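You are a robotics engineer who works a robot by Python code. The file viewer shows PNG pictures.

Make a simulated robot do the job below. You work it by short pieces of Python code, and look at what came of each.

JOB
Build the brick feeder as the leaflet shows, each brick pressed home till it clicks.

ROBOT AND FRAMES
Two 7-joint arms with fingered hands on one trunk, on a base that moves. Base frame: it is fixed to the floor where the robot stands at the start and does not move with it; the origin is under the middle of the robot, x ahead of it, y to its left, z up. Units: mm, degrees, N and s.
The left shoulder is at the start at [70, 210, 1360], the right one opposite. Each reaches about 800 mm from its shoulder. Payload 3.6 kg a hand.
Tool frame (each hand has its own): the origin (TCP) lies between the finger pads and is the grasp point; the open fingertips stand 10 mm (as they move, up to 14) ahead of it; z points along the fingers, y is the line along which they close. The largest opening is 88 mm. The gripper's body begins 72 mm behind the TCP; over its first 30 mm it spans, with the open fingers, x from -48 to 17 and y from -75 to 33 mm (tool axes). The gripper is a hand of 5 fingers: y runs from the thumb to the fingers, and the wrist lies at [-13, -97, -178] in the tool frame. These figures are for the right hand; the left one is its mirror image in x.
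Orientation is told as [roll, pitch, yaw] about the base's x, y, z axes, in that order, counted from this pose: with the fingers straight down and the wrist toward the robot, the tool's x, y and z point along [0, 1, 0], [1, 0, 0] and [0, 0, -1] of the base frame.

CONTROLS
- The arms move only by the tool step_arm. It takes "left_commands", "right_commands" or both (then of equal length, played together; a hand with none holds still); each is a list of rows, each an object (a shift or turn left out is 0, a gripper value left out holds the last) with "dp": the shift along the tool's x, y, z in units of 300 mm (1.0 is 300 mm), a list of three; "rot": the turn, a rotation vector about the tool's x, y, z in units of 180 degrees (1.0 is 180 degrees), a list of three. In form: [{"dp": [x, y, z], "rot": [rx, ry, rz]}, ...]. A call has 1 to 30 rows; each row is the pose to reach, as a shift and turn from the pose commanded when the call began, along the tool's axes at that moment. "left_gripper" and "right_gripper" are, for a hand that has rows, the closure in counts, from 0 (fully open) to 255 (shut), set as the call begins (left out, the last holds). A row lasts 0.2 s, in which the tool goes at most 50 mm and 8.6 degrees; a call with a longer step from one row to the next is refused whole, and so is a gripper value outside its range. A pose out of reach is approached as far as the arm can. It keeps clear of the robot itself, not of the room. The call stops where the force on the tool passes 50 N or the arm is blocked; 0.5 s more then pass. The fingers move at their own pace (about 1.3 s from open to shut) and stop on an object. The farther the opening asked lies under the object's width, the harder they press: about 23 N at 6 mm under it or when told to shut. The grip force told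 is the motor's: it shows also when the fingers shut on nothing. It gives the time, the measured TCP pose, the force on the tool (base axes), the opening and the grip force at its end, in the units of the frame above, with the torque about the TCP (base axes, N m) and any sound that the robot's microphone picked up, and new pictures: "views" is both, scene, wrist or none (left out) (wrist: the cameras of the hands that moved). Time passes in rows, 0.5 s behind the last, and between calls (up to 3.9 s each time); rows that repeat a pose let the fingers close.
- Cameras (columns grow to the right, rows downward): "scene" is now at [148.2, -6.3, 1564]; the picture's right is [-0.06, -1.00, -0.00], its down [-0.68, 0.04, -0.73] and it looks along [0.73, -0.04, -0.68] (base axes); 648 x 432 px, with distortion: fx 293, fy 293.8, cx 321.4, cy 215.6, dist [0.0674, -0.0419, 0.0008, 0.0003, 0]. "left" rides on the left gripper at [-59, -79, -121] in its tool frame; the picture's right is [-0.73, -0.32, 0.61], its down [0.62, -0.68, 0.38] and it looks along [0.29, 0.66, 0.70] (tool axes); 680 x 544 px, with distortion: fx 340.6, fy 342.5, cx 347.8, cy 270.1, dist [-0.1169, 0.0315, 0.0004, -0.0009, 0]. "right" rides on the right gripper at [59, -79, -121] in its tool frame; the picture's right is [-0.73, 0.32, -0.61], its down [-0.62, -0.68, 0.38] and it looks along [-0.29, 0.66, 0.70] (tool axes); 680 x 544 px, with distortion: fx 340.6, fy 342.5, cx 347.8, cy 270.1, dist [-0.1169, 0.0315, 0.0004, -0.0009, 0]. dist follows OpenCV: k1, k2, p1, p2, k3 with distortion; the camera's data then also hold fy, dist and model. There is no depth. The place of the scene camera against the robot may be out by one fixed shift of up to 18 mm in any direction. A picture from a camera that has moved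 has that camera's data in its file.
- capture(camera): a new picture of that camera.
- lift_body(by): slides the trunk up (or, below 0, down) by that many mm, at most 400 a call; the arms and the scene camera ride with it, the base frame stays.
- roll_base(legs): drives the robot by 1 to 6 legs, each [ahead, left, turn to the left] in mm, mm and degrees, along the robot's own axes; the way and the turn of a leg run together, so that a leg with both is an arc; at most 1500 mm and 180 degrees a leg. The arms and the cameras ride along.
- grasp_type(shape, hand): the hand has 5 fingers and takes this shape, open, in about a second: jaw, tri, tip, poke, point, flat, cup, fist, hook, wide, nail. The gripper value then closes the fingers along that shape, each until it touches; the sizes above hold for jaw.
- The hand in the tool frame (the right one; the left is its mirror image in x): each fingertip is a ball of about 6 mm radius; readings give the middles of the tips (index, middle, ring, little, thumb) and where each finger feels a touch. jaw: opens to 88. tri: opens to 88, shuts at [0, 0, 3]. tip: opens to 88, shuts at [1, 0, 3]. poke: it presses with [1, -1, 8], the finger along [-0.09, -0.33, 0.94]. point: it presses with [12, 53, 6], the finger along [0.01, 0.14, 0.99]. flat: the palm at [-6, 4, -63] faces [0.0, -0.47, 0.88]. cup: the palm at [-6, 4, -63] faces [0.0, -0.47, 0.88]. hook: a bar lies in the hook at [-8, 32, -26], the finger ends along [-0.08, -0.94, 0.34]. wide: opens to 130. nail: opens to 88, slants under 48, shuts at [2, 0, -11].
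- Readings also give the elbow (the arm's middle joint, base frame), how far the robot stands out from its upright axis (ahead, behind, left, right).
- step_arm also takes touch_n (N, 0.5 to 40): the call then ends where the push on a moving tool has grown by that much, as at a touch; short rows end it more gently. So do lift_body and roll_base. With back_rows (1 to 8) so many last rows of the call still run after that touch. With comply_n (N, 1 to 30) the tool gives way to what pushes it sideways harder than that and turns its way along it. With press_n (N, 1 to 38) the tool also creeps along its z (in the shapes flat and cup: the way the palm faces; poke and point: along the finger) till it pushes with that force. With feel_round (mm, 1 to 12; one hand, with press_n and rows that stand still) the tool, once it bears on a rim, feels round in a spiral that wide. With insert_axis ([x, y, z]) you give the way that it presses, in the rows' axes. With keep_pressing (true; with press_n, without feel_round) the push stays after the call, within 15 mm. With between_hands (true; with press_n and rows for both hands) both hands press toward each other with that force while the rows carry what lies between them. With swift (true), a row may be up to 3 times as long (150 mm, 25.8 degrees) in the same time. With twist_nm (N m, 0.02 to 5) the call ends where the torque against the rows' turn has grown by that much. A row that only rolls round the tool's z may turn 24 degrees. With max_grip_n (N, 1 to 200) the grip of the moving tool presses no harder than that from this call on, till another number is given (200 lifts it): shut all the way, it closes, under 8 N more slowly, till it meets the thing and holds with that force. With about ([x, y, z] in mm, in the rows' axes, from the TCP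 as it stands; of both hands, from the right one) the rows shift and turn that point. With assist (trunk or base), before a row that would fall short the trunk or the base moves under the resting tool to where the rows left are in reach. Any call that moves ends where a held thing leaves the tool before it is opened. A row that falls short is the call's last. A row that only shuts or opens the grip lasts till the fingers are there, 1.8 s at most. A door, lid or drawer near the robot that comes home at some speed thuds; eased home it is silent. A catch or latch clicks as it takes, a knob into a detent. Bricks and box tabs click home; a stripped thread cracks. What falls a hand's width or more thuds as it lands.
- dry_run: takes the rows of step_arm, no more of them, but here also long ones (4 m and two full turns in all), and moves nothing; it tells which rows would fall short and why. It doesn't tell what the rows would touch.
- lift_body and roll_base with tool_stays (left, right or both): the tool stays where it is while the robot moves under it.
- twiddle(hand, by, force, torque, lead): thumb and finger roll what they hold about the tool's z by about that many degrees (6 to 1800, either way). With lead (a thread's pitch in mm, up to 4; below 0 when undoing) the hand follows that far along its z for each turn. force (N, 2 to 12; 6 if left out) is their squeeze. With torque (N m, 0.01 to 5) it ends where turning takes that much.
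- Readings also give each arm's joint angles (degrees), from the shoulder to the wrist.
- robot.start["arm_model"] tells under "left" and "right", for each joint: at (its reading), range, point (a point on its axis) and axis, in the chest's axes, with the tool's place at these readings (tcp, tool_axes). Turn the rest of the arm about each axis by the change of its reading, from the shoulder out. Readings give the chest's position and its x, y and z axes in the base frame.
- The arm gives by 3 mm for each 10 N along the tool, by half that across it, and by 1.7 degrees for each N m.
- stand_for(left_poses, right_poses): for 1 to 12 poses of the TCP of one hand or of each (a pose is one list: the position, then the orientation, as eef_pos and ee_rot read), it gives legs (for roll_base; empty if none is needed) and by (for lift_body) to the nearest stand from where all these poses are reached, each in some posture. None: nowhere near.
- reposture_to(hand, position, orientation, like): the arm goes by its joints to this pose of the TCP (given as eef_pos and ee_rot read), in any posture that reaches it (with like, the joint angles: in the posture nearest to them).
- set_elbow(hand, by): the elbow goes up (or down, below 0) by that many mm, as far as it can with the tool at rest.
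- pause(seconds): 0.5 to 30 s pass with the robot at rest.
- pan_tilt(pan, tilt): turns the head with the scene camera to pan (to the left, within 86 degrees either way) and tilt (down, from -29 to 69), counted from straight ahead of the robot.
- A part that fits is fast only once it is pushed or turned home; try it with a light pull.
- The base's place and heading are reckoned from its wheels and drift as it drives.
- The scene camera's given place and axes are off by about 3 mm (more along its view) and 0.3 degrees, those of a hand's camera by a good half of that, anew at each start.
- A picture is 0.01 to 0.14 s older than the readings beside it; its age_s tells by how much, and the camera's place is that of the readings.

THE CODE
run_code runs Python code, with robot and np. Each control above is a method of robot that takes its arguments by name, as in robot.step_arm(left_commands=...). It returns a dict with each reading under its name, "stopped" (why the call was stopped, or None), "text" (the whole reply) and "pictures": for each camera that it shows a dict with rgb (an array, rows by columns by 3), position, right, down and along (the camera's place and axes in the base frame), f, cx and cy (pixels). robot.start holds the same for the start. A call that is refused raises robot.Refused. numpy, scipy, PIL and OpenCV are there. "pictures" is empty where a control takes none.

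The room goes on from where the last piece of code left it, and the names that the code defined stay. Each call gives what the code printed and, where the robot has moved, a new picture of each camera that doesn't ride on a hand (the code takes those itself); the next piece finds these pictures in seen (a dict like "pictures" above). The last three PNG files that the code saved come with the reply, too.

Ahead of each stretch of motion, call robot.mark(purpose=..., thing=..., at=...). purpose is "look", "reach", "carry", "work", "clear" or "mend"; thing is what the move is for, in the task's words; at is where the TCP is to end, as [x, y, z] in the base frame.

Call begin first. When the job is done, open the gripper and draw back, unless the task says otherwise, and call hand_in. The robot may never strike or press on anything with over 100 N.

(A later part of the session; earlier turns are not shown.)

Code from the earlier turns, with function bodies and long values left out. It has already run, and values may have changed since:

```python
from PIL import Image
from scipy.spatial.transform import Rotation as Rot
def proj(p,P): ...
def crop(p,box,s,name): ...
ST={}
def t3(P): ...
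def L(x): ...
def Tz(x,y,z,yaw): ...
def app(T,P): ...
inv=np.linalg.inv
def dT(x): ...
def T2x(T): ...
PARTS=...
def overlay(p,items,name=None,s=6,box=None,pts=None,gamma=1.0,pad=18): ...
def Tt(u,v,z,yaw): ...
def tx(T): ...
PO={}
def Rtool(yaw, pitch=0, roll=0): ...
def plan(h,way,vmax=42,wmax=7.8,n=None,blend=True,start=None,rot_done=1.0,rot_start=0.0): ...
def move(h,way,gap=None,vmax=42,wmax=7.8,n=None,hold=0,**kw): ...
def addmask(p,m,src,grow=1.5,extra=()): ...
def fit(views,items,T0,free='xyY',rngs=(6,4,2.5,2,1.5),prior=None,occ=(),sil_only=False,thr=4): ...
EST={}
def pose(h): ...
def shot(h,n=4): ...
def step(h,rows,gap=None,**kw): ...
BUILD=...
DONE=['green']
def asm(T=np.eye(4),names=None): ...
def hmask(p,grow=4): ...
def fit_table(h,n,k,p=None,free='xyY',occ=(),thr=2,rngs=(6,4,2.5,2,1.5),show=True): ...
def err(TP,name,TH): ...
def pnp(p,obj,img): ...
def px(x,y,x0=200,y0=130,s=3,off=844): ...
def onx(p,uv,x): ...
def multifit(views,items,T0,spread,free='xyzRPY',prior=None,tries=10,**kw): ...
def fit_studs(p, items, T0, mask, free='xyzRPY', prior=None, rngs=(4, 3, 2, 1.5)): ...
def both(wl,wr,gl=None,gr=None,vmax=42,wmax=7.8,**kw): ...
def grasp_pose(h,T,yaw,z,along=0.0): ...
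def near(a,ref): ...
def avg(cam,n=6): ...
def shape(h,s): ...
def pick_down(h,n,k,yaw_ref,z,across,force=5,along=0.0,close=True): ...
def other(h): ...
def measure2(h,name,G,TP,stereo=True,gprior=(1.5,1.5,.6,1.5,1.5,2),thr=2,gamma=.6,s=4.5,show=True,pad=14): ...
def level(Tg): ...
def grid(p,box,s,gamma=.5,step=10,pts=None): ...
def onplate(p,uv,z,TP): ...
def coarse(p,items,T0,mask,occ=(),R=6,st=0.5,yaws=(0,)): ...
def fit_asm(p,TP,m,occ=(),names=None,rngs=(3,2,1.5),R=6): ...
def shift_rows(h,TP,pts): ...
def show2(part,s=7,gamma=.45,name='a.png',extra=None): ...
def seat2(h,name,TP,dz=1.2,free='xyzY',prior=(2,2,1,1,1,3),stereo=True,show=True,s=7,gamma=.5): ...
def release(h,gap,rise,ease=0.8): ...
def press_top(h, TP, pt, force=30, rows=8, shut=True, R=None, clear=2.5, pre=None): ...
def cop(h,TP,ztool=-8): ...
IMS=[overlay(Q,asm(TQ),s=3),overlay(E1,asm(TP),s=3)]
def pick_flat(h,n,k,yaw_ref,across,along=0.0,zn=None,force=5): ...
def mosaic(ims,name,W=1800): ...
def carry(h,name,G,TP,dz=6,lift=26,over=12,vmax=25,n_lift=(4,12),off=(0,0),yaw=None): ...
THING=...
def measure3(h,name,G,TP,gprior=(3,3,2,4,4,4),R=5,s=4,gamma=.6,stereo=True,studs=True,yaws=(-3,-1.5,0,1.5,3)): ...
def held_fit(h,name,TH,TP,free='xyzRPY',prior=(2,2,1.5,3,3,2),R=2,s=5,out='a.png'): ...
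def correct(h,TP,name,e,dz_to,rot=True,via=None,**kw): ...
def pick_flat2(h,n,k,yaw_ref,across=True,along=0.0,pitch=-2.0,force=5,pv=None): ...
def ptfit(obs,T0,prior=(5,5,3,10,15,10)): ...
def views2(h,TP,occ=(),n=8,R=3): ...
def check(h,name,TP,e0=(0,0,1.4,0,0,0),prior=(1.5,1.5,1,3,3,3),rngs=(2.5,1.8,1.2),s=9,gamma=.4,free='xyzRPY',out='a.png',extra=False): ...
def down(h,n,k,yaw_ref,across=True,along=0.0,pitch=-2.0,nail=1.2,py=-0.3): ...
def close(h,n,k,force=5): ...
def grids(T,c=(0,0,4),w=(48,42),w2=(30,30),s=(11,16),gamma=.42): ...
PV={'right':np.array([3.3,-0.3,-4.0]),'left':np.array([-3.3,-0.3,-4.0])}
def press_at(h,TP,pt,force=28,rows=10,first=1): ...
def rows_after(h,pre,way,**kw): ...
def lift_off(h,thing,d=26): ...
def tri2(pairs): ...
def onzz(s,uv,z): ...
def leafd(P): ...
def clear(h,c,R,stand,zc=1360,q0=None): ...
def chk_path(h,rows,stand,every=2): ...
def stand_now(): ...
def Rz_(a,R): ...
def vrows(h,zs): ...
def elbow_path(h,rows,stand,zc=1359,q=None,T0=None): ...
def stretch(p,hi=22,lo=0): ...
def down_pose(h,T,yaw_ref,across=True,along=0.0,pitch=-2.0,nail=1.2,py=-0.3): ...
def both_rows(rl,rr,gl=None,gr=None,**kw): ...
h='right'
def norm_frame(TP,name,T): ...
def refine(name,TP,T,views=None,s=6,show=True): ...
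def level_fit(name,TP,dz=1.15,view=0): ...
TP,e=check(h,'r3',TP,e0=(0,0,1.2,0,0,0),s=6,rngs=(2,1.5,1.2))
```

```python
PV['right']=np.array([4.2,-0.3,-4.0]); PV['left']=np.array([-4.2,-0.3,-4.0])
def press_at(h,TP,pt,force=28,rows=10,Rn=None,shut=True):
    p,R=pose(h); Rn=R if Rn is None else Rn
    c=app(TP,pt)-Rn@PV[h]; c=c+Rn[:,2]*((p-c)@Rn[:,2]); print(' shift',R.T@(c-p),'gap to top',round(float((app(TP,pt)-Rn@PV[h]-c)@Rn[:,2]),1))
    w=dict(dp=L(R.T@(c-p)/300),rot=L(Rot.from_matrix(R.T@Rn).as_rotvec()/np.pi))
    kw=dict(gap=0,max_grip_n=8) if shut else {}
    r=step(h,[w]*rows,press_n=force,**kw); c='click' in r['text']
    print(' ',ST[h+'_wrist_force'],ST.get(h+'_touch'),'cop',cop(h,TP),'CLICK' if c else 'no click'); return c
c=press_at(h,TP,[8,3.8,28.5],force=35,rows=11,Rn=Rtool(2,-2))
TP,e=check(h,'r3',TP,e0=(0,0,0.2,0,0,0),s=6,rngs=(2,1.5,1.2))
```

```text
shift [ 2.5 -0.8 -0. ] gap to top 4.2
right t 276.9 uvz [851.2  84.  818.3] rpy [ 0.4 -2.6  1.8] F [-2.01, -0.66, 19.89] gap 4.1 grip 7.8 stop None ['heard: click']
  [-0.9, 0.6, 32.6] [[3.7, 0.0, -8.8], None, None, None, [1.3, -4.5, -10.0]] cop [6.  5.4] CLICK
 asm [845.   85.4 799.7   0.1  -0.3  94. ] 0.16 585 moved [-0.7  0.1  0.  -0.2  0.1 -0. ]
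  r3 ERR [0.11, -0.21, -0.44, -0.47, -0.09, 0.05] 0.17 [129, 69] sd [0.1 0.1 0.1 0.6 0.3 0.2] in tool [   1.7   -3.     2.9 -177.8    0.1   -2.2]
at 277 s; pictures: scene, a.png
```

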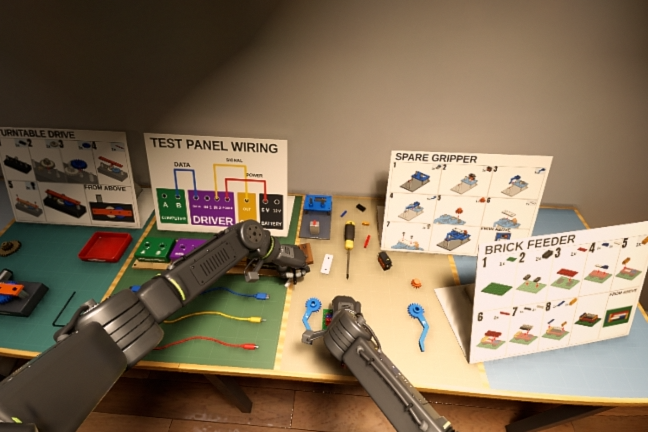

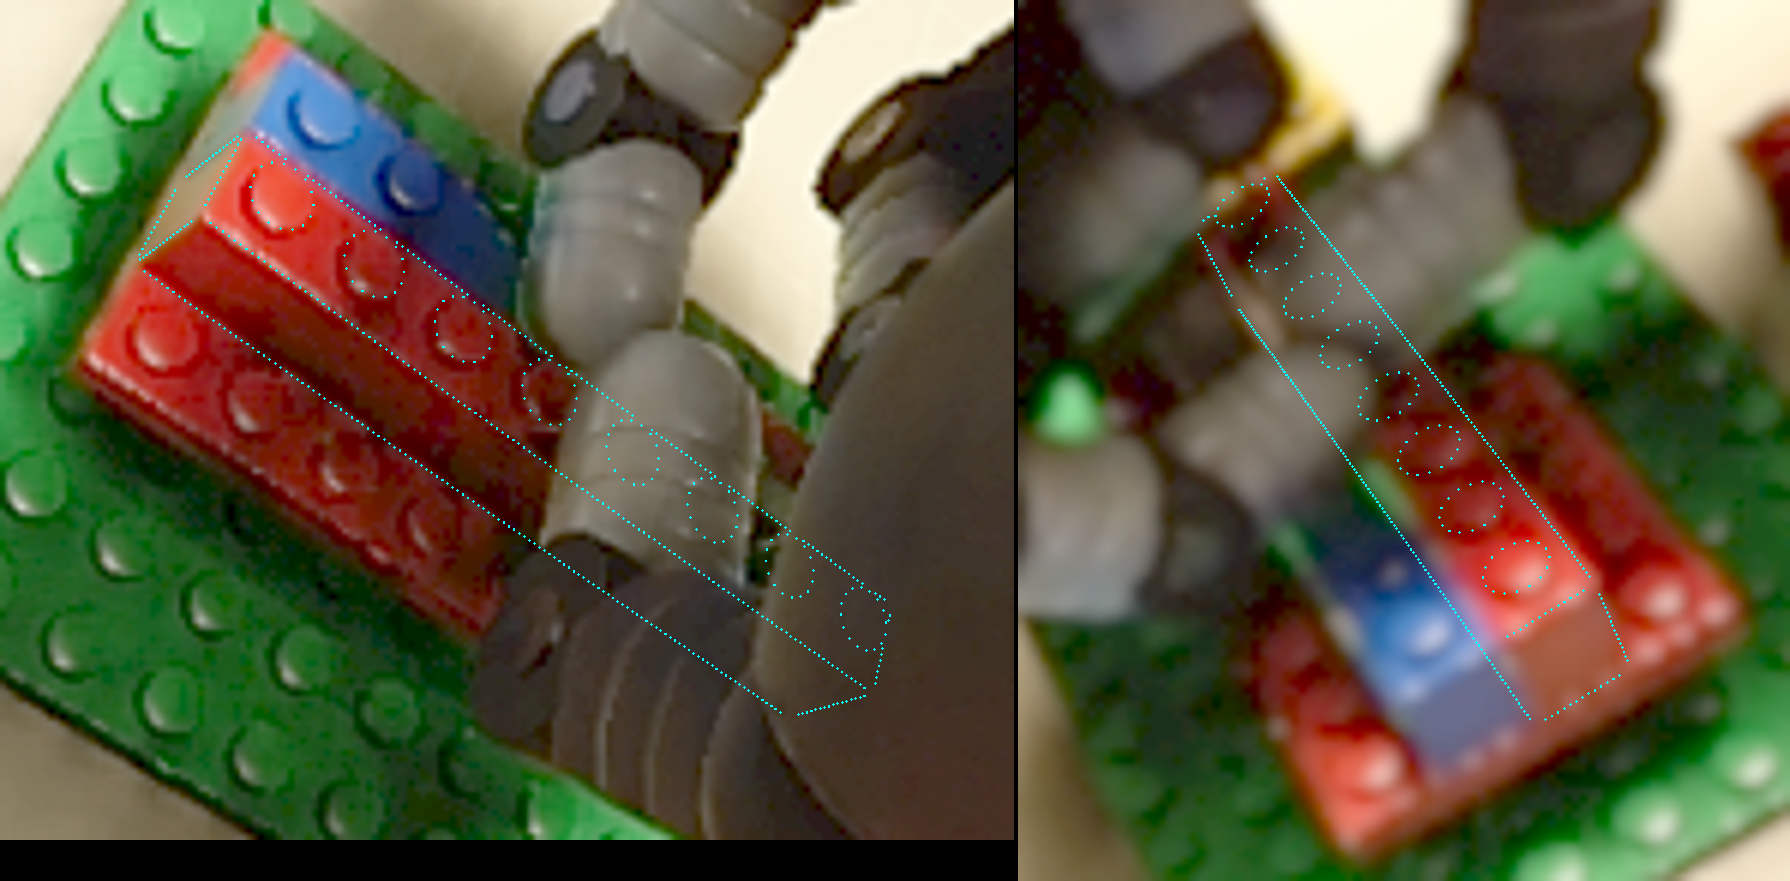

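```python
DONE.append('r3')
lift_off(h,THING['r3'],28)
T=PO['r18a']; R=Rtool(near(tx(T)[5]+90,88),-3.5); c=app(T,[0,0,17])-R@np.array([2.3,-1.0,-3.9])
robot.mark(purpose="reach",thing=THING['r5'],at=L(c+[0,0,-10]))
rows=plan(h,[(c+[0,0,22],Rtool(70,-3)),(c,R)],vmax=30); ep=elbow_path(h,rows,stand_now()); print(ep[-1])
r=step(h,rows,gap=17); print(t3(ST['right_elbow']),ST[h+'_fingertips'])
p=shot(h,6); m=hmask(p); TP=fit_asm(p,TP,m,R=3); print(tx(TP),fit.med,fit.n)
x=tx(PO['r18a']); zt=app(TP,[-12,65,0])[2]; zt=(zt+tx(TP)[2])/2
PO['r18a']=coarse(p,[(PARTS['r18'],np.eye(4))],Tt(x[0],x[1],zt,x[5]),m,R=3,yaws=(-2,-1,0,1,2))
ok,p,T=fit_table(h,'r18a','r18',p=p,rngs=(2,1.5,1.2))
T1=fit_studs(p,[(PARTS['r18'],np.eye(4))],T,m,free='x',rngs=(3,2,1.5)); print(T2x(inv(T)@T1),fit_studs.info)
mosaic(IMS+[Image.fromarray(p['rgb'])],'a.png'); IMS.clear()
```

```text
right t 277.8 uvz [848.4  81.9 831.2] rpy [ 0.  -2.1  1.7] F [-0.5, -0.4, -0.7] gap 4.5 grip 0.1 stop None []
(array([ 521., -115., 1134.]), array([ 37.,  28., -84.,  78.,  82., -32., -55.]))
right t 281.7 uvz [836.3  17.  813.2] rpy [ 0.1 -3.5 89.2] F [0.2, 0.3, 0.6] gap 17.7 grip 0.0 stop None []
[ 516.8 -104.1 1140.5] [[2.1, 15.1, -10.1], [-7.7, -3.7, -38.9], [-21.2, -6.0, -47.4], [-29.8, -6.5, -51.9], [2.2, -14.7, -12.1]]
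[845.5  84.5 798.7  -0.1   0.   93.9] 0.13 530
r18a [834.7  14.7 798.6   0.    0.   -0.7] 0.06 153 [0.39] in tool [  2.2  -2.5  14.5 176.5   0.1 179.9] OK
[0.1 0.  0.  0.  0.  0. ] (24, 0.1, np.float64(-0.0))
at 282 s; pictures: scene, a.png
```

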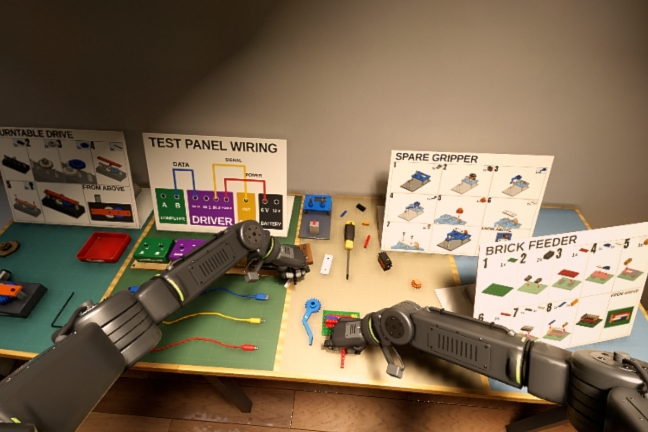

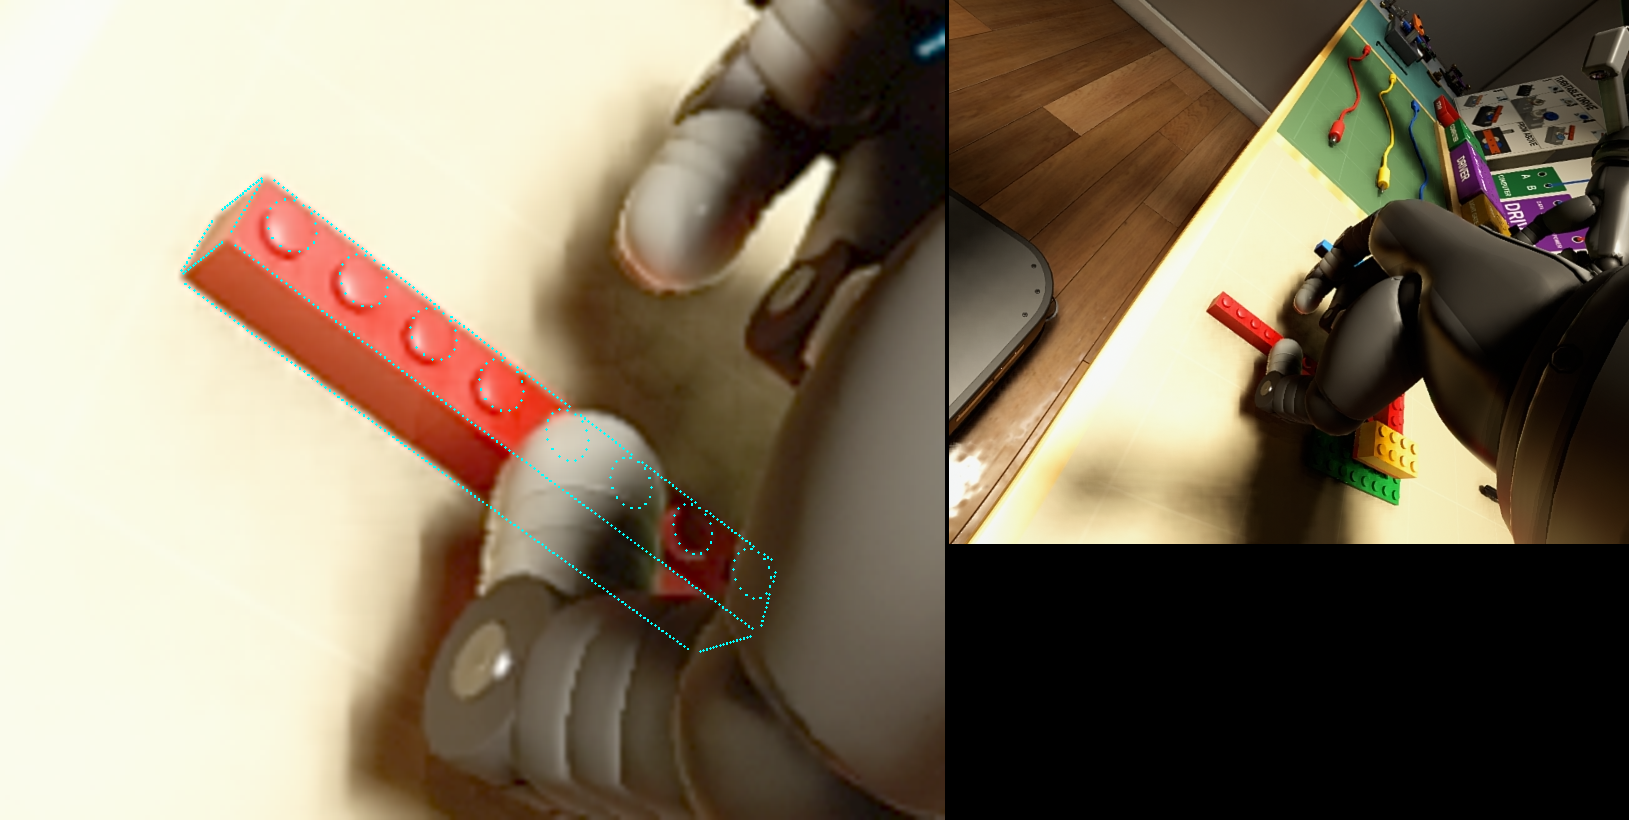

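```python
T=PO['r18a']; R=Rtool(near(tx(T)[5]+90,88),-3.5); c=app(T,[0,0,9.6])-R@np.array([0.6,-1.0,-6.7])
move(h,[(c,R)],vmax=7); print(ST.get(h+'_touch'))
p=shot(h,6); m=hmask(p); TP=fit_asm(p,TP,m,R=2); print(tx(TP),fit.med,fit.n)
x=tx(PO['r18a']); PO['r18a']=Tt(x[0],x[1],tx(TP)[2],x[5])
ok,p,T=fit_table(h,'r18a','r18',p=p,rngs=(2,1.5,1.2)); top=app(inv(p['tcp'])@T,[0,0,9.6]); print('top centre in tool',top)
if ok and abs(top[2]+6.7)<1.5:
    step(h,[dict(dp=[(top[0]-.6)/300,0,(top[2]+6.7)/300],rot=[0,0,0])]*3,gap=0,max_grip_n=5); print(ST[h+'_fingertips'][0],ST[h+'_fingertips'][4],ST.get(h+'_touch'))
    p=shot(h,6); m=hmask(p); T0=coarse(p,[(PARTS['r18'],np.eye(4))],T,m,R=2,yaws=(-8,-6,-4,-2,0,2,4,6,8))
    T=fit([(p,m)],PARTS['r18'],T0,free='xyzRPY',thr=2,rngs=(2.5,1.5,1),prior=(1.5,1.5,.5,5,2,3)); G=inv(p['tcp'])@T; print(tx(T),T2x(G),fit.med,fit.n)
    IMS.append(overlay(p,[(PARTS['r18'],T)],s=5,pad=30,gamma=.8))
mosaic(IMS,'a.png'); IMS.clear()
```

```text
right t 282.8 uvz [836.5  15.  802.1] rpy [ 0.1 -3.5 89.3] F [-0.3, -0.3, -0.5] gap 17.7 grip 0.2 stop None []
None
[845.7  84.5 798.4   0.    0.1  93.9] 0.14 540
r18a [834.7  14.5 798.4   0.    0.   -0.6] 0.07 139 [0.37] in tool [  0.5  -2.    3.5 176.5   0.1 180. ] OK
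top centre in tool [ 0.5 -1.4 -6. ]
right t 284.6 uvz [837.   15.  801.5] rpy [ 0.2 -3.5 89.3] F [0.1, -0.13, 0.65] gap 3.7 grip 5.3 stop None []
[3.5, 4.7, -10.6] [1.3, -11.3, -11.9] [[2.4, 2.4, -7.2], None, None, None, [0.7, -6.3, -7.1]]
[836.   14.  798.5  -0.    0.2  -0.4] [  1.   -1.2   3.  176.5  -0.  179.7] 0.06 125
at 285 s; pictures: scene, a.png
```

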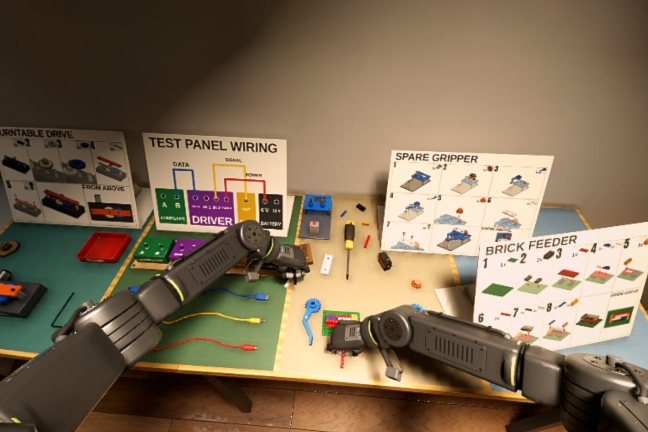

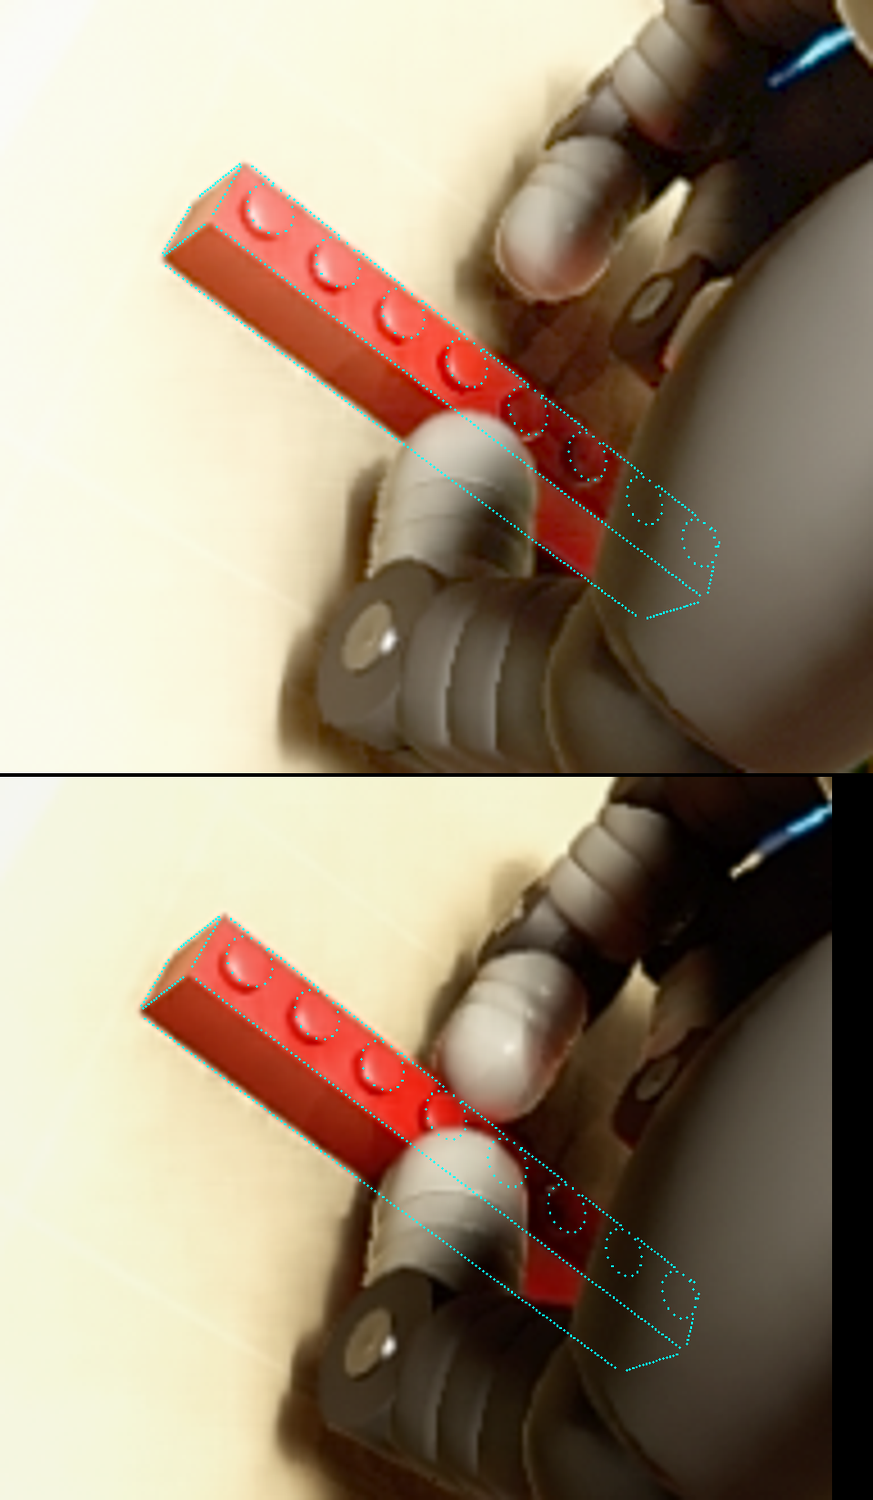

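```python
robot.mark(purpose="carry",thing=THING['r5'],at=L(app(TP,[7,-12,19])))
r=step(h,vrows(h,[2,5,8])); print(ST[h+'_fingertips'][0],ST[h+'_fingertips'][4],ST.get(h+'_touch'))
p=shot(h,6); m=hmask(p); T0=coarse(p,[(PARTS['r18'],np.eye(4))],p['tcp']@G,m,R=2,yaws=(-8,-6,-4,-2,0,2,4,6,8))
T=fit([(p,m)],PARTS['r18'],T0,free='xyzRPY',thr=2,rngs=(4,2.5,1.5,1),prior=(1.5,1.5,1.5,8,6,3)); G2=inv(p['tcp'])@T; print(tx(T),T2x(G2),fit.med,fit.n)
overlay(p,[(PARTS['r18'],T)],'a.png',s=6,pad=30,gamma=.8)
```

```text
right t 285.6 uvz [837.   15.5 809.1] rpy [ 0.2 -3.5 89.2] F [1.0, -0.2, 0.0] gap 3.5 grip 5.1 stop None []
[3.5, 4.7, -10.6] [2.1, -10.6, -11.7] [[0.0, 1.5, -6.3], None, None, None, [-1.2, -5.1, -6.2]]
[832.4  14.  805.7 -10.    4.6   6.4] [  1.5  -4.8   3.1 166.5  -4.8 173.2] 0.27 88
at 286 s; pictures: scene, a.png
```

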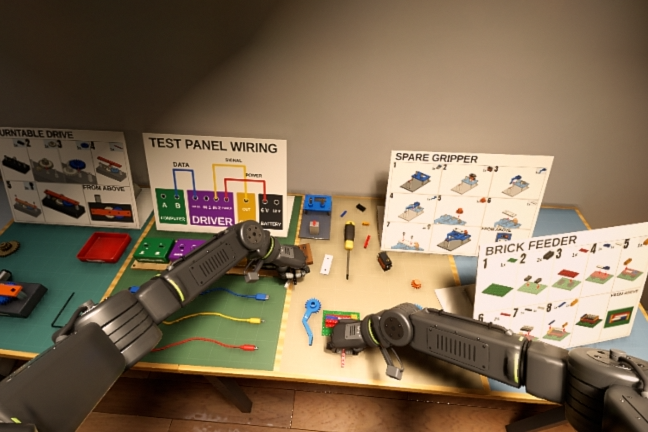

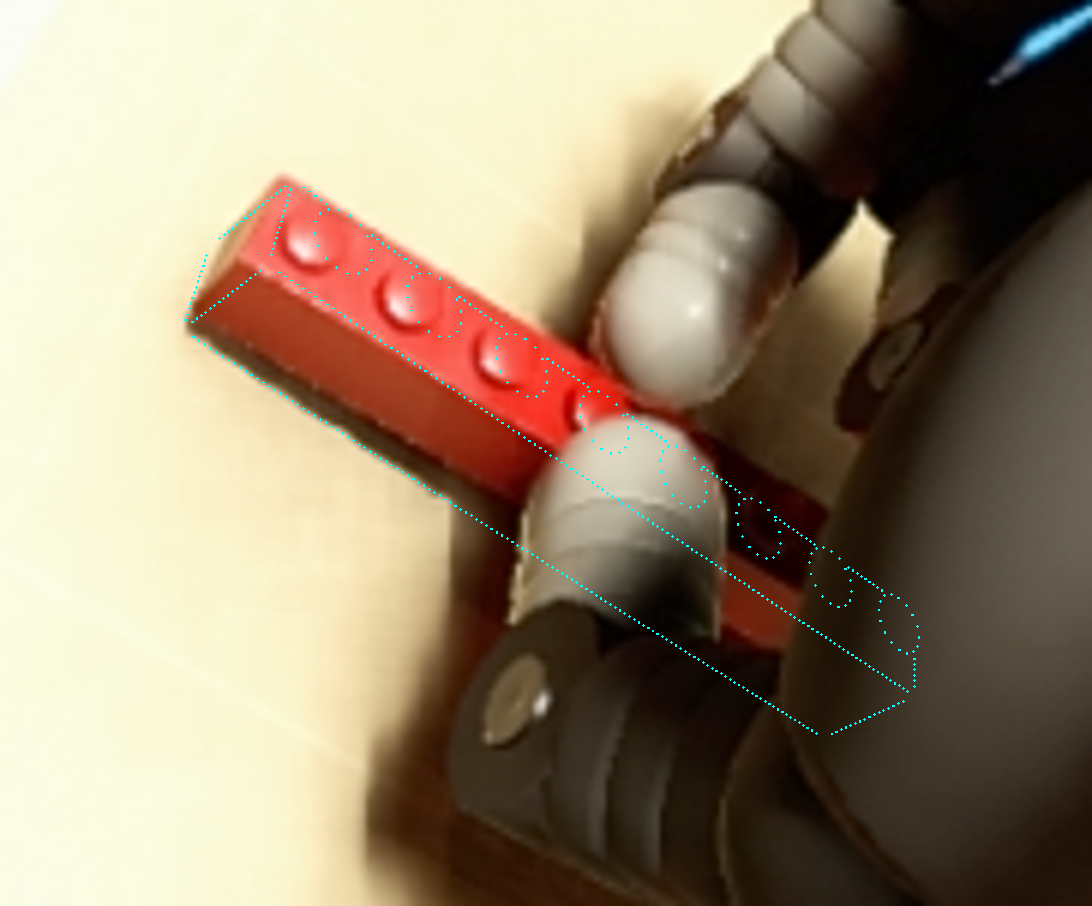

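```python
def multistart(views,part,T0,pitches,yaws,piv=(0,0,8),occ=(),prior=(1.5,1.5,1,6,4,4)):
    res=[]
    for pt in pitches:
        for yw in yaws:
            T1=T0@Tz(*piv,0)@dT(np.array([0,0,0,0,pt,yw]))@Tz(*(-np.array(piv)),0)
            try: T=fit(views,part,T1,free='xyzRPY',thr=2,rngs=(2.5,1.5,1),prior=prior,occ=occ)
            except Exception: continue
            r=np.concatenate([abs(((proj(E[0],app(T,E[1]))-E[2])*E[3]).sum(1)) for E in fit.E])
            res.append(((r<.7).sum(),fit.med,T))
    res.sort(key=lambda a:-a[0]); return res
rs=multistart([(p,m)],PARTS['r18'],p['tcp']@G,(-14,-10,-6,-2,2,6,10,14),(-4,0,4))
for n_,md,T in rs[:5]: print(n_,md,tx(T),T2x(inv(p['tcp'])@T))
T=rs[0][2]; overlay(p,[(PARTS['r18'],T)],'a.png',s=6,pad=30,gamma=.8)
print('ends',[t3(a) for a in app(T,[[31.9,0,0],[-31.9,0,0]])])
```

```text
129 0.09 [836.3  15.5 805.8   3.1  -6.1   2.6] [  0.1  -0.9   3.2 179.6   6.1 176.2]
114 0.08 [836.2  15.6 806.    3.2  -7.6   1.6] [ -0.1  -1.    3.  179.6   7.7 177.2]
114 0.07 [836.2  15.6 805.9   3.2  -7.    2.1] [ -0.   -0.9   3.1 179.6   7.  176.7]
114 0.08 [836.2  15.5 805.9   3.1  -6.6   2.4] [  0.   -0.9   3.1 179.6   6.6 176.5]
114 0.08 [836.3  15.5 805.8   3.1  -6.1   2.7] [  0.   -0.9   3.2 179.5   6.1 176.1]
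ends [array([837.8,  47.1, 809.2]), array([834.8, -16.2, 802.4])]
at 286 s; pictures: a.png
```

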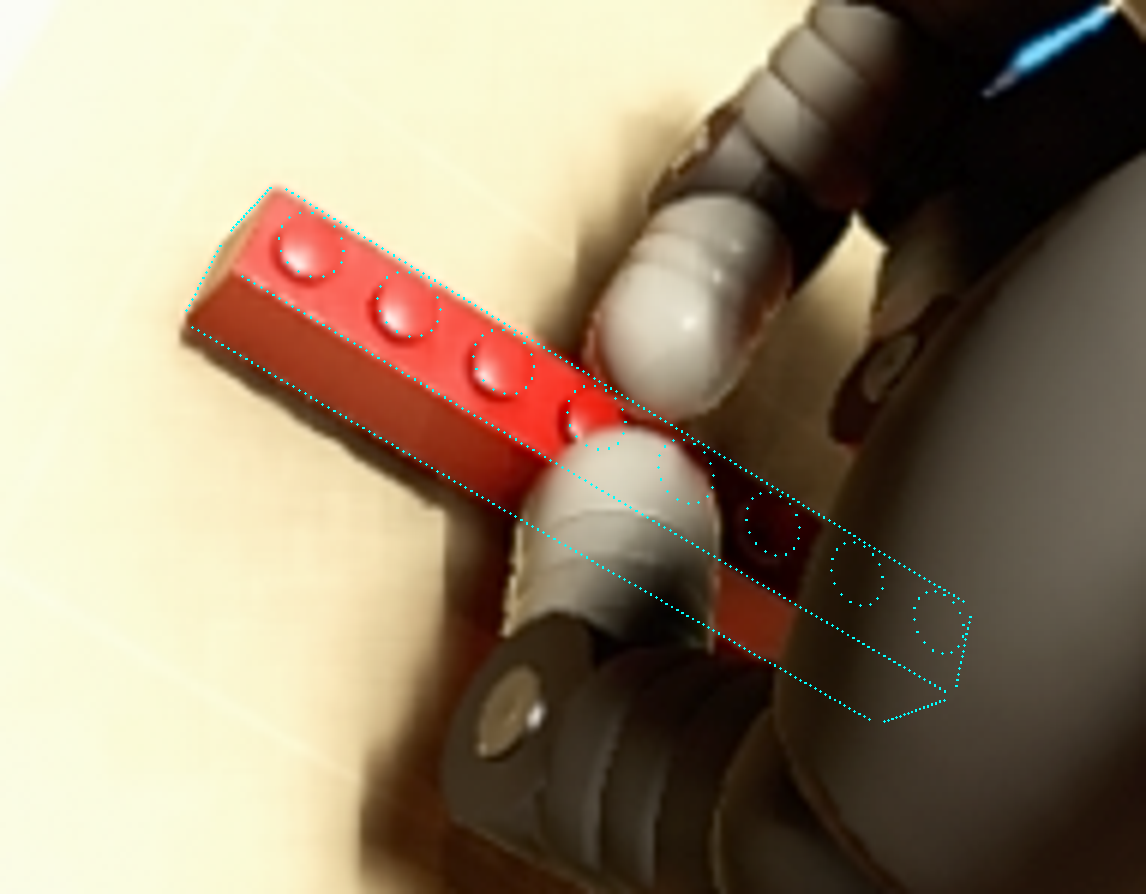

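```python
G=inv(p['tcp'])@rs[3][2]
r=carry(h,'r5',G,TP,dz=14,lift=30,over=5,vmax=25,n_lift=(5,13),off=(1.5,-1.5),yaw=3)
TP,vs=views2(h,TP,[(PARTS['r18'],EST[h]@G)]); measure2.views=vs
rs=multistart(vs,PARTS['r18'],norm_frame(TP,'r5',EST[h]@G),(-5,-2.5,0,2.5,5),(-4,-2,0,2,4),occ=asm(TP))
for n_,md,T in rs[:4]: print(n_,md,err(TP,'r5',T))
e=refine('r5',TP,rs[0][2]); print(T2x(inv(EST[h])@measure2.TH))
```

```text
right t 289.4 uvz [854.9  93.6 837.3] rpy [ 6.4 -0.3  6.1] F [0.2, 0.9, 1.5] gap 0.3 grip 5.3 stop stopped in row 17 (right hand): the held thing left the tool; the commanded pose is now the measured one ['stopped in row 17 (right hand): the held thing left the tool; the commanded pose is now the measured one']
   [3.9, 1.8, -10.7] [3.2, -6.6, -11.7] None
 asm [847.4  89.1 796.2   0.    0.2  93.3] 0.65 515 moved [ 1.4 -4.6 -2.2  0.   0.1 -0.6]
104 0.3 [-0.18, 9.52, 21.57, -0.06, -7.16, -0.33]
103 0.29 [-0.44, 9.42, 21.0, 5.8, -4.12, -1.75]
103 0.45 [-0.41, 7.62, 22.72, -1.42, -0.53, 10.08]
103 0.36 [-0.69, 8.34, 22.21, 0.25, 1.73, 1.96]
  studs x shift -0.14 (7, 0.55, np.float64(0.01))
  refined [-0.19, 9.49, 21.31, 0.75, -7.3, -0.38] 0.27 [87, 44]
[   0.4   -2.4    3.8 -179.3    0.7    3.3]
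at 289 s; pictures: scene, a.png
```

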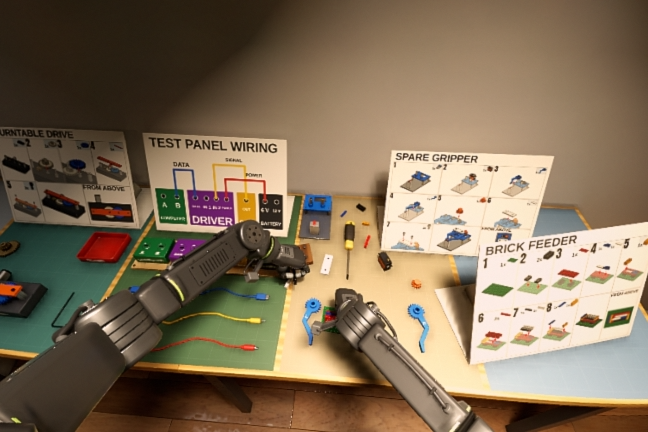

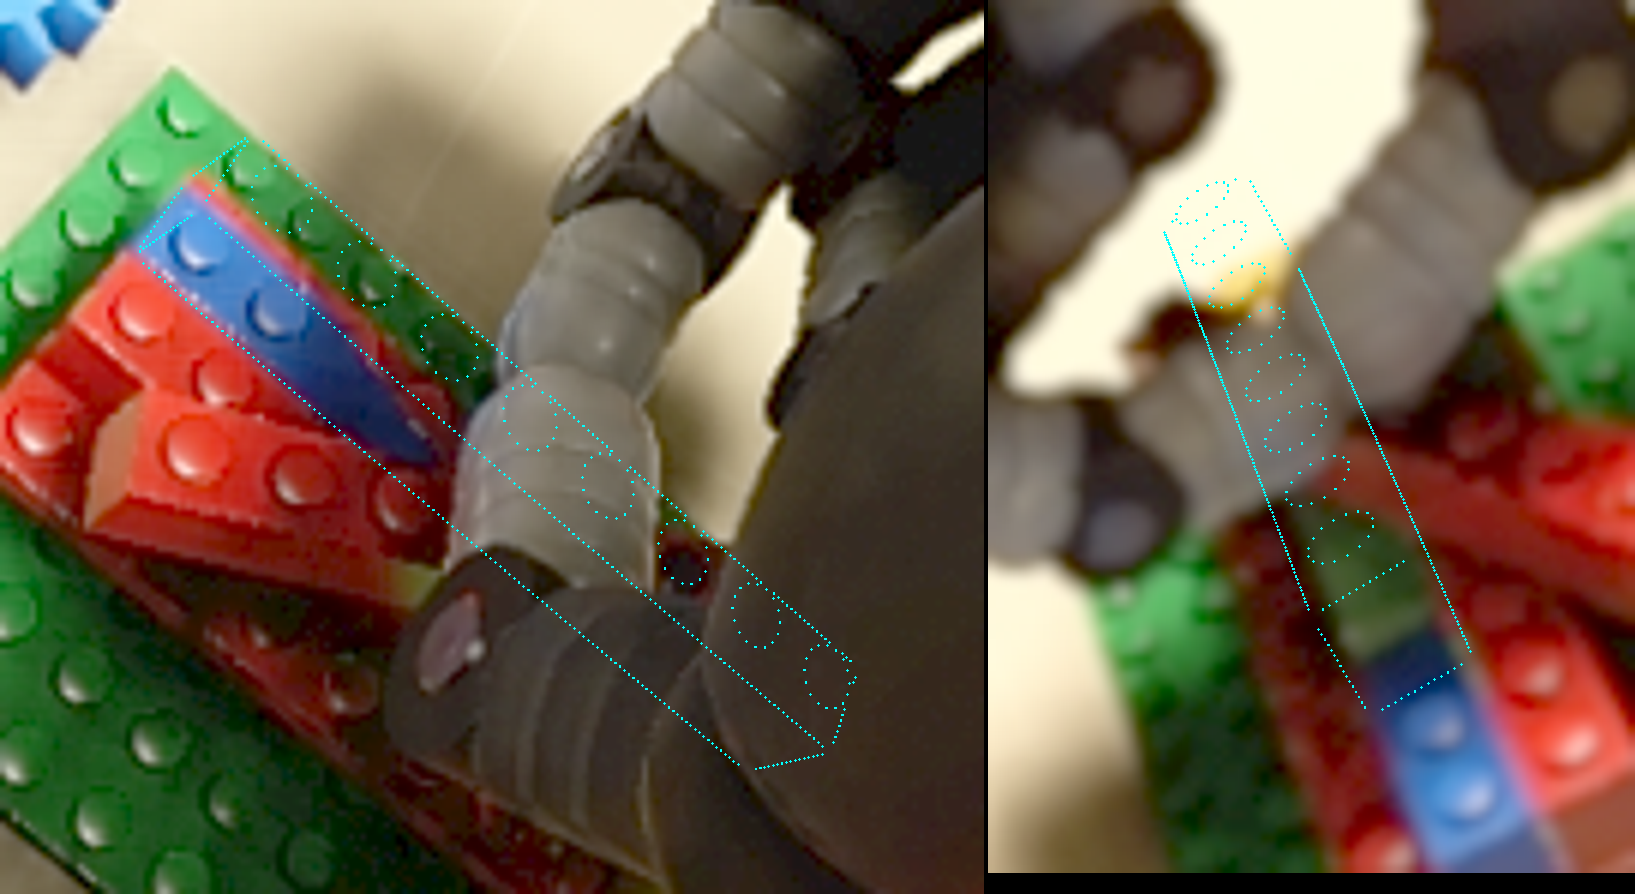

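```python
p=shot('right',8); q=shot('left',8)
grid(p,(180,250,460,470),5,gamma=.5,step=10).save('a.png')
grid(q,(400,20,600,220),6,gamma=.5,step=10).save('b.png')
s=shot('scene',6); crop(s,(290,280,400,370),8,'c.png')
print(r['text'][-400:])
```

```text
60.0]
trunk travel left (down, up): [-895.0, 45.0]
robot x, y, heading: [821.4, 1122.8, -54.4]
stands out: [598.0, 267.0, 380.0, 311.0]
chest position: [820.4, 1121.5, 1359.3]
chest axes: [[0.5861, -0.8102, -0.0025], [0.8102, 0.5861, -0.0002], [0.0016, -0.0019, 1.0]]
head pan, tilt: [5.0, 47.9]
stopped in row 17 (right hand): the held thing left the tool; the commanded pose is now the measured one
at 289 s; pictures: a.png, b.png, c.png
```

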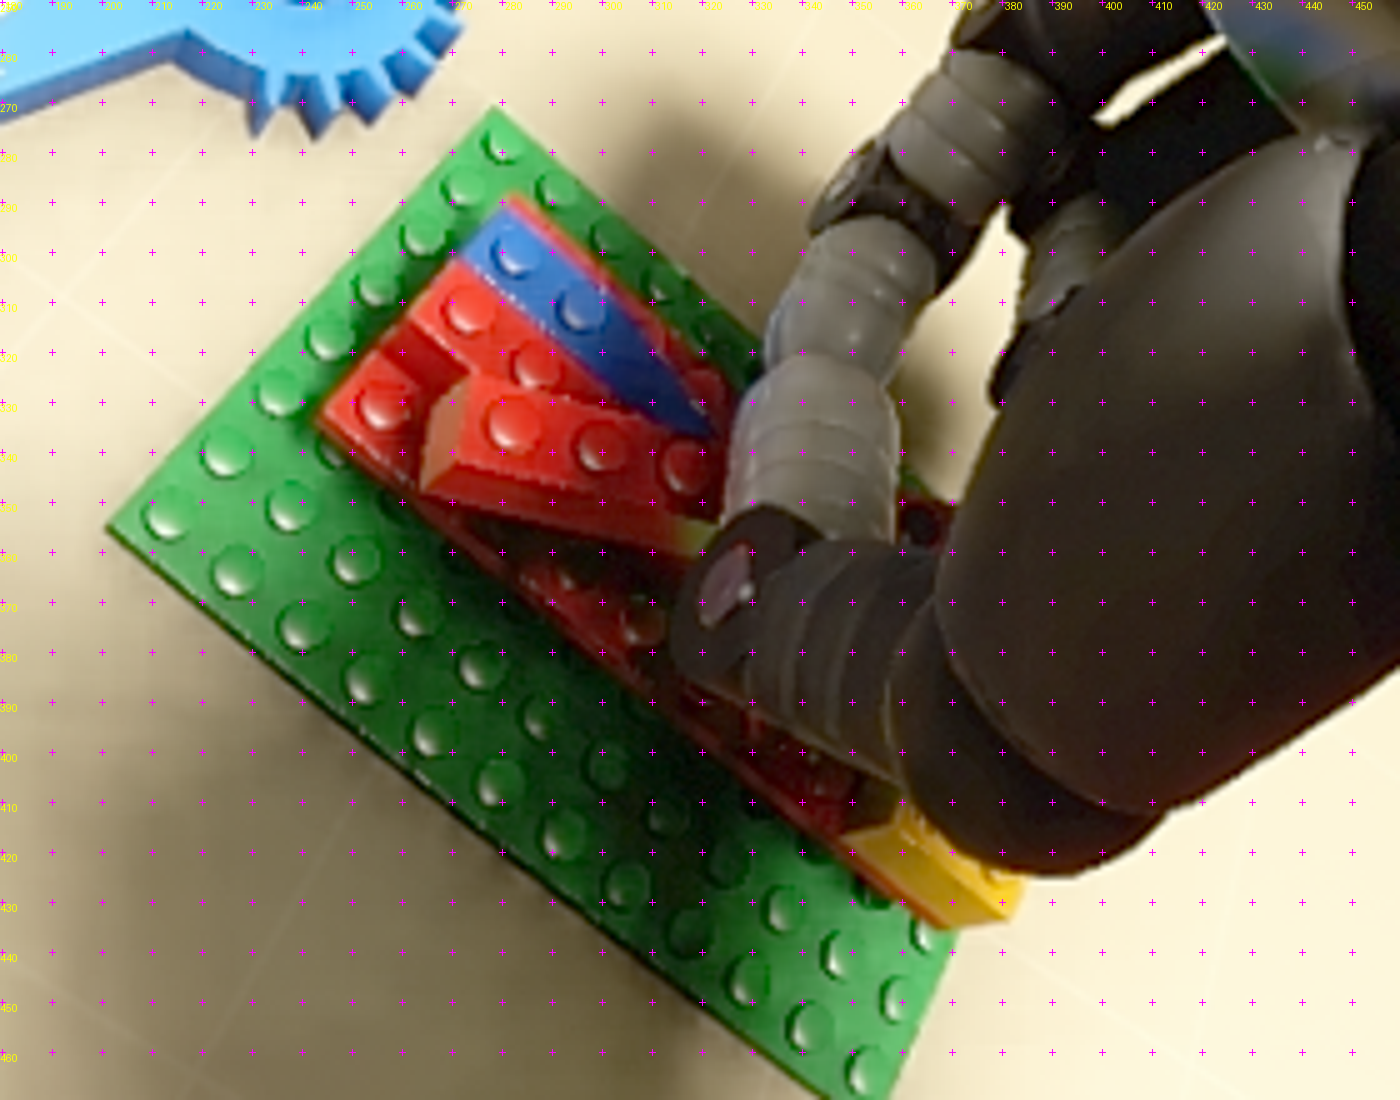

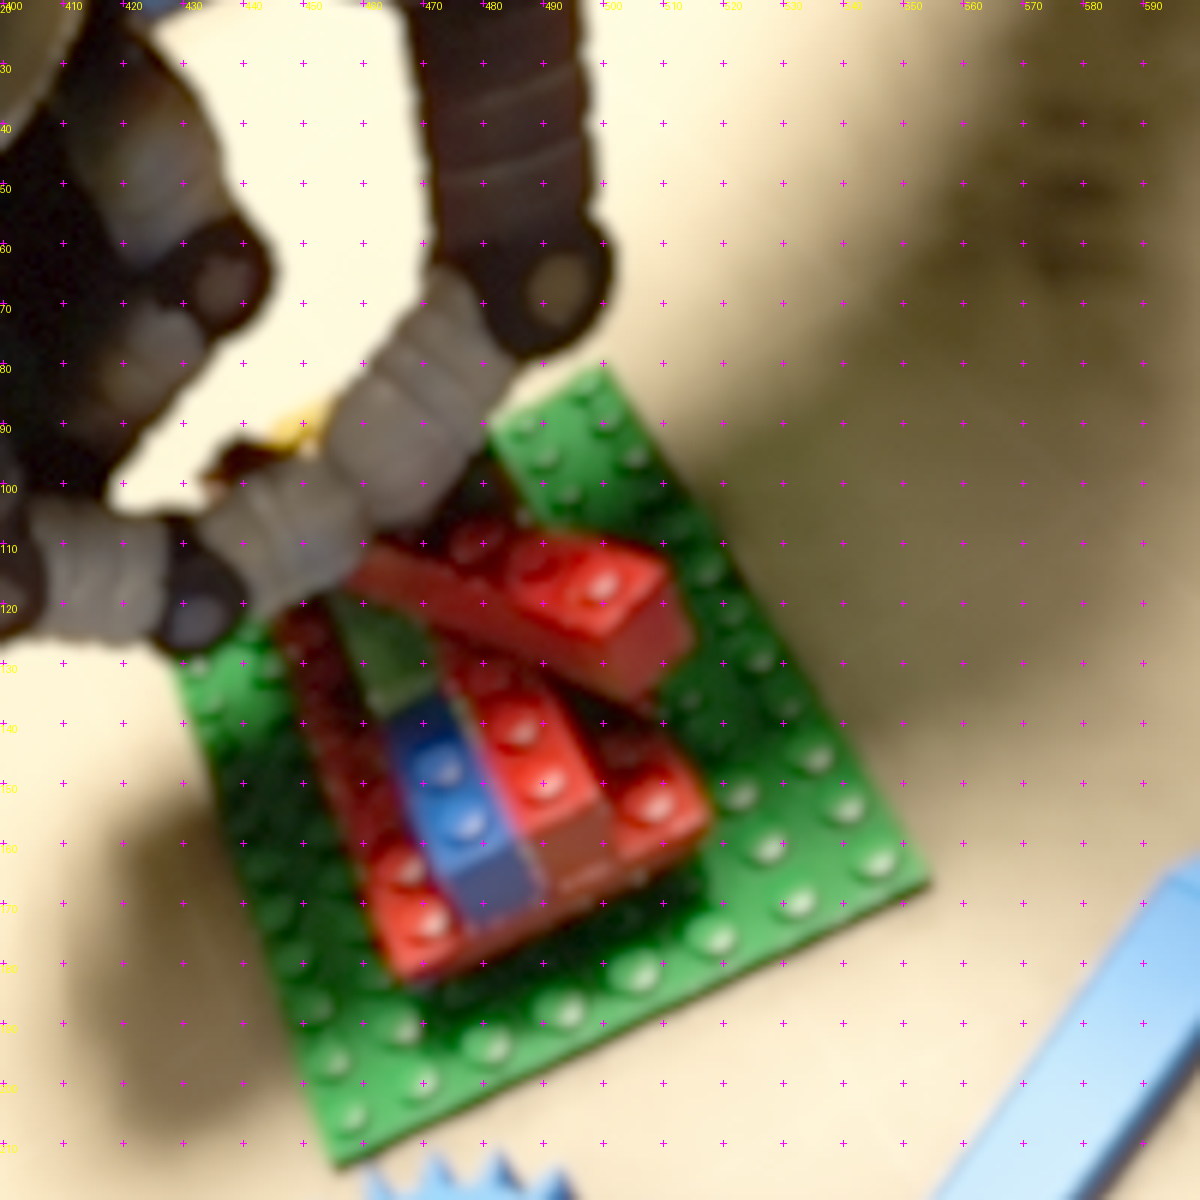

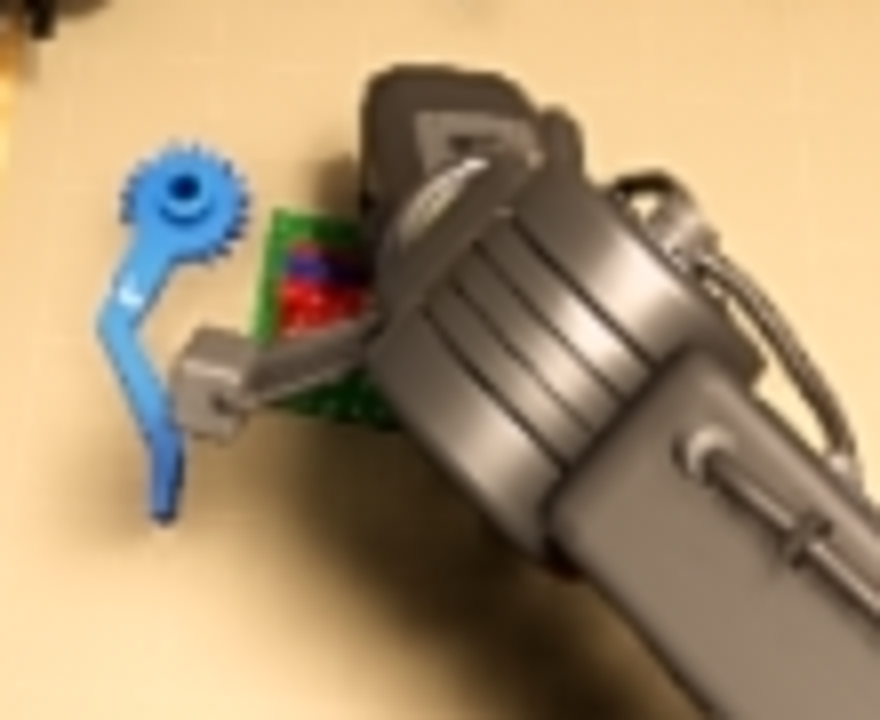

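```python
m=hmask(p)
x=tx(TP)
T0=ptfit([(p,[(47.9,-31.9,3.2),(47.9,31.9,3.2),(39.9,15.9,16),(-39.9,15.9,25.6)],[(278.5,271.3),(201.5,354.3),(243,332),(382,433)],1)],Tt(846,86,799,85),prior=(20,20,1,.5,.5,20)); print(tx(T0),ptfit.res)
mq=addmask(q,hmask(q).astype(np.uint8),p,3)
Tl0=T0@Tz(2,0,27.3,28)
TP=fit([(p,m)],asm(),T0,free='xyzRPY',prior=(9,9,1.5,.4,.4,9),rngs=(2.5,2,1.5),occ=[(PARTS['r18'],Tl0)],thr=3); print(tx(TP),fit.med,fit.n)
TP,vs=views2(h,TP,[(PARTS['r18'],Tl0)]); measure2.views=vs
E4=[(31.9,-3.9,9.6),(31.9,3.9,9.6),(31.9,3.9,0),(31.9,-3.9,0)]
o1=(vs[0][0],E4,[(274.5,324.3),(271,341),(263.8,347.5),(265.5,332)],1)
o2=(vs[1][0],E4,[(500,125.5),(511,114),(515.5,126.5),(505,137)],1)
o3=(vs[1][0],[(-31.9,-3.9,9.6)],[(433.5,98)],.5)
T=ptfit([o1,o2,o3],TP@Tz(2,0,27.3,28),prior=(20,20,5,10,10,20)); print(T2x(inv(TP)@T),ptfit.res)
T=fit(vs,PARTS['r18'],T,free='xyzRPY',prior=(.6,1,1,3,3,3),thr=2,rngs=(2,1.5,1.2),occ=asm(TP)); print(T2x(inv(TP)@T),fit.med)
TL_=T; measure2.TH=T; show2(PARTS['r18'],s=5,gamma=.5,extra=asm(TP))
```

```text
[847.   92.5 798.6  -0.1   0.5  88.2] [-0.3 -0.2 -0.3 -0.   0.7  0.  -0.1  0.1]
[847.2  92.2 799.2  -0.1  -0.2  88.1] 0.14 857
 asm [847.3  92.2 799.2  -0.   -0.3  88.2] 0.13 850 moved [ 0.   0.   0.   0.  -0.1  0.1]
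[ 2.5  4.  26.7  0.8 -0.4 25.6] [-0.6 -0.2 -0.4  0.5 -1.4  0.9  0.3 -0.4 -0.6 -0.5 -1.5  0.4 -0.8 -0.1 -0.1 -0.4 -0.2 -0.1]
[ 2.8  3.  27.5 -0.1  0.7 27.4] 0.23
at 289 s; pictures: a.png
```

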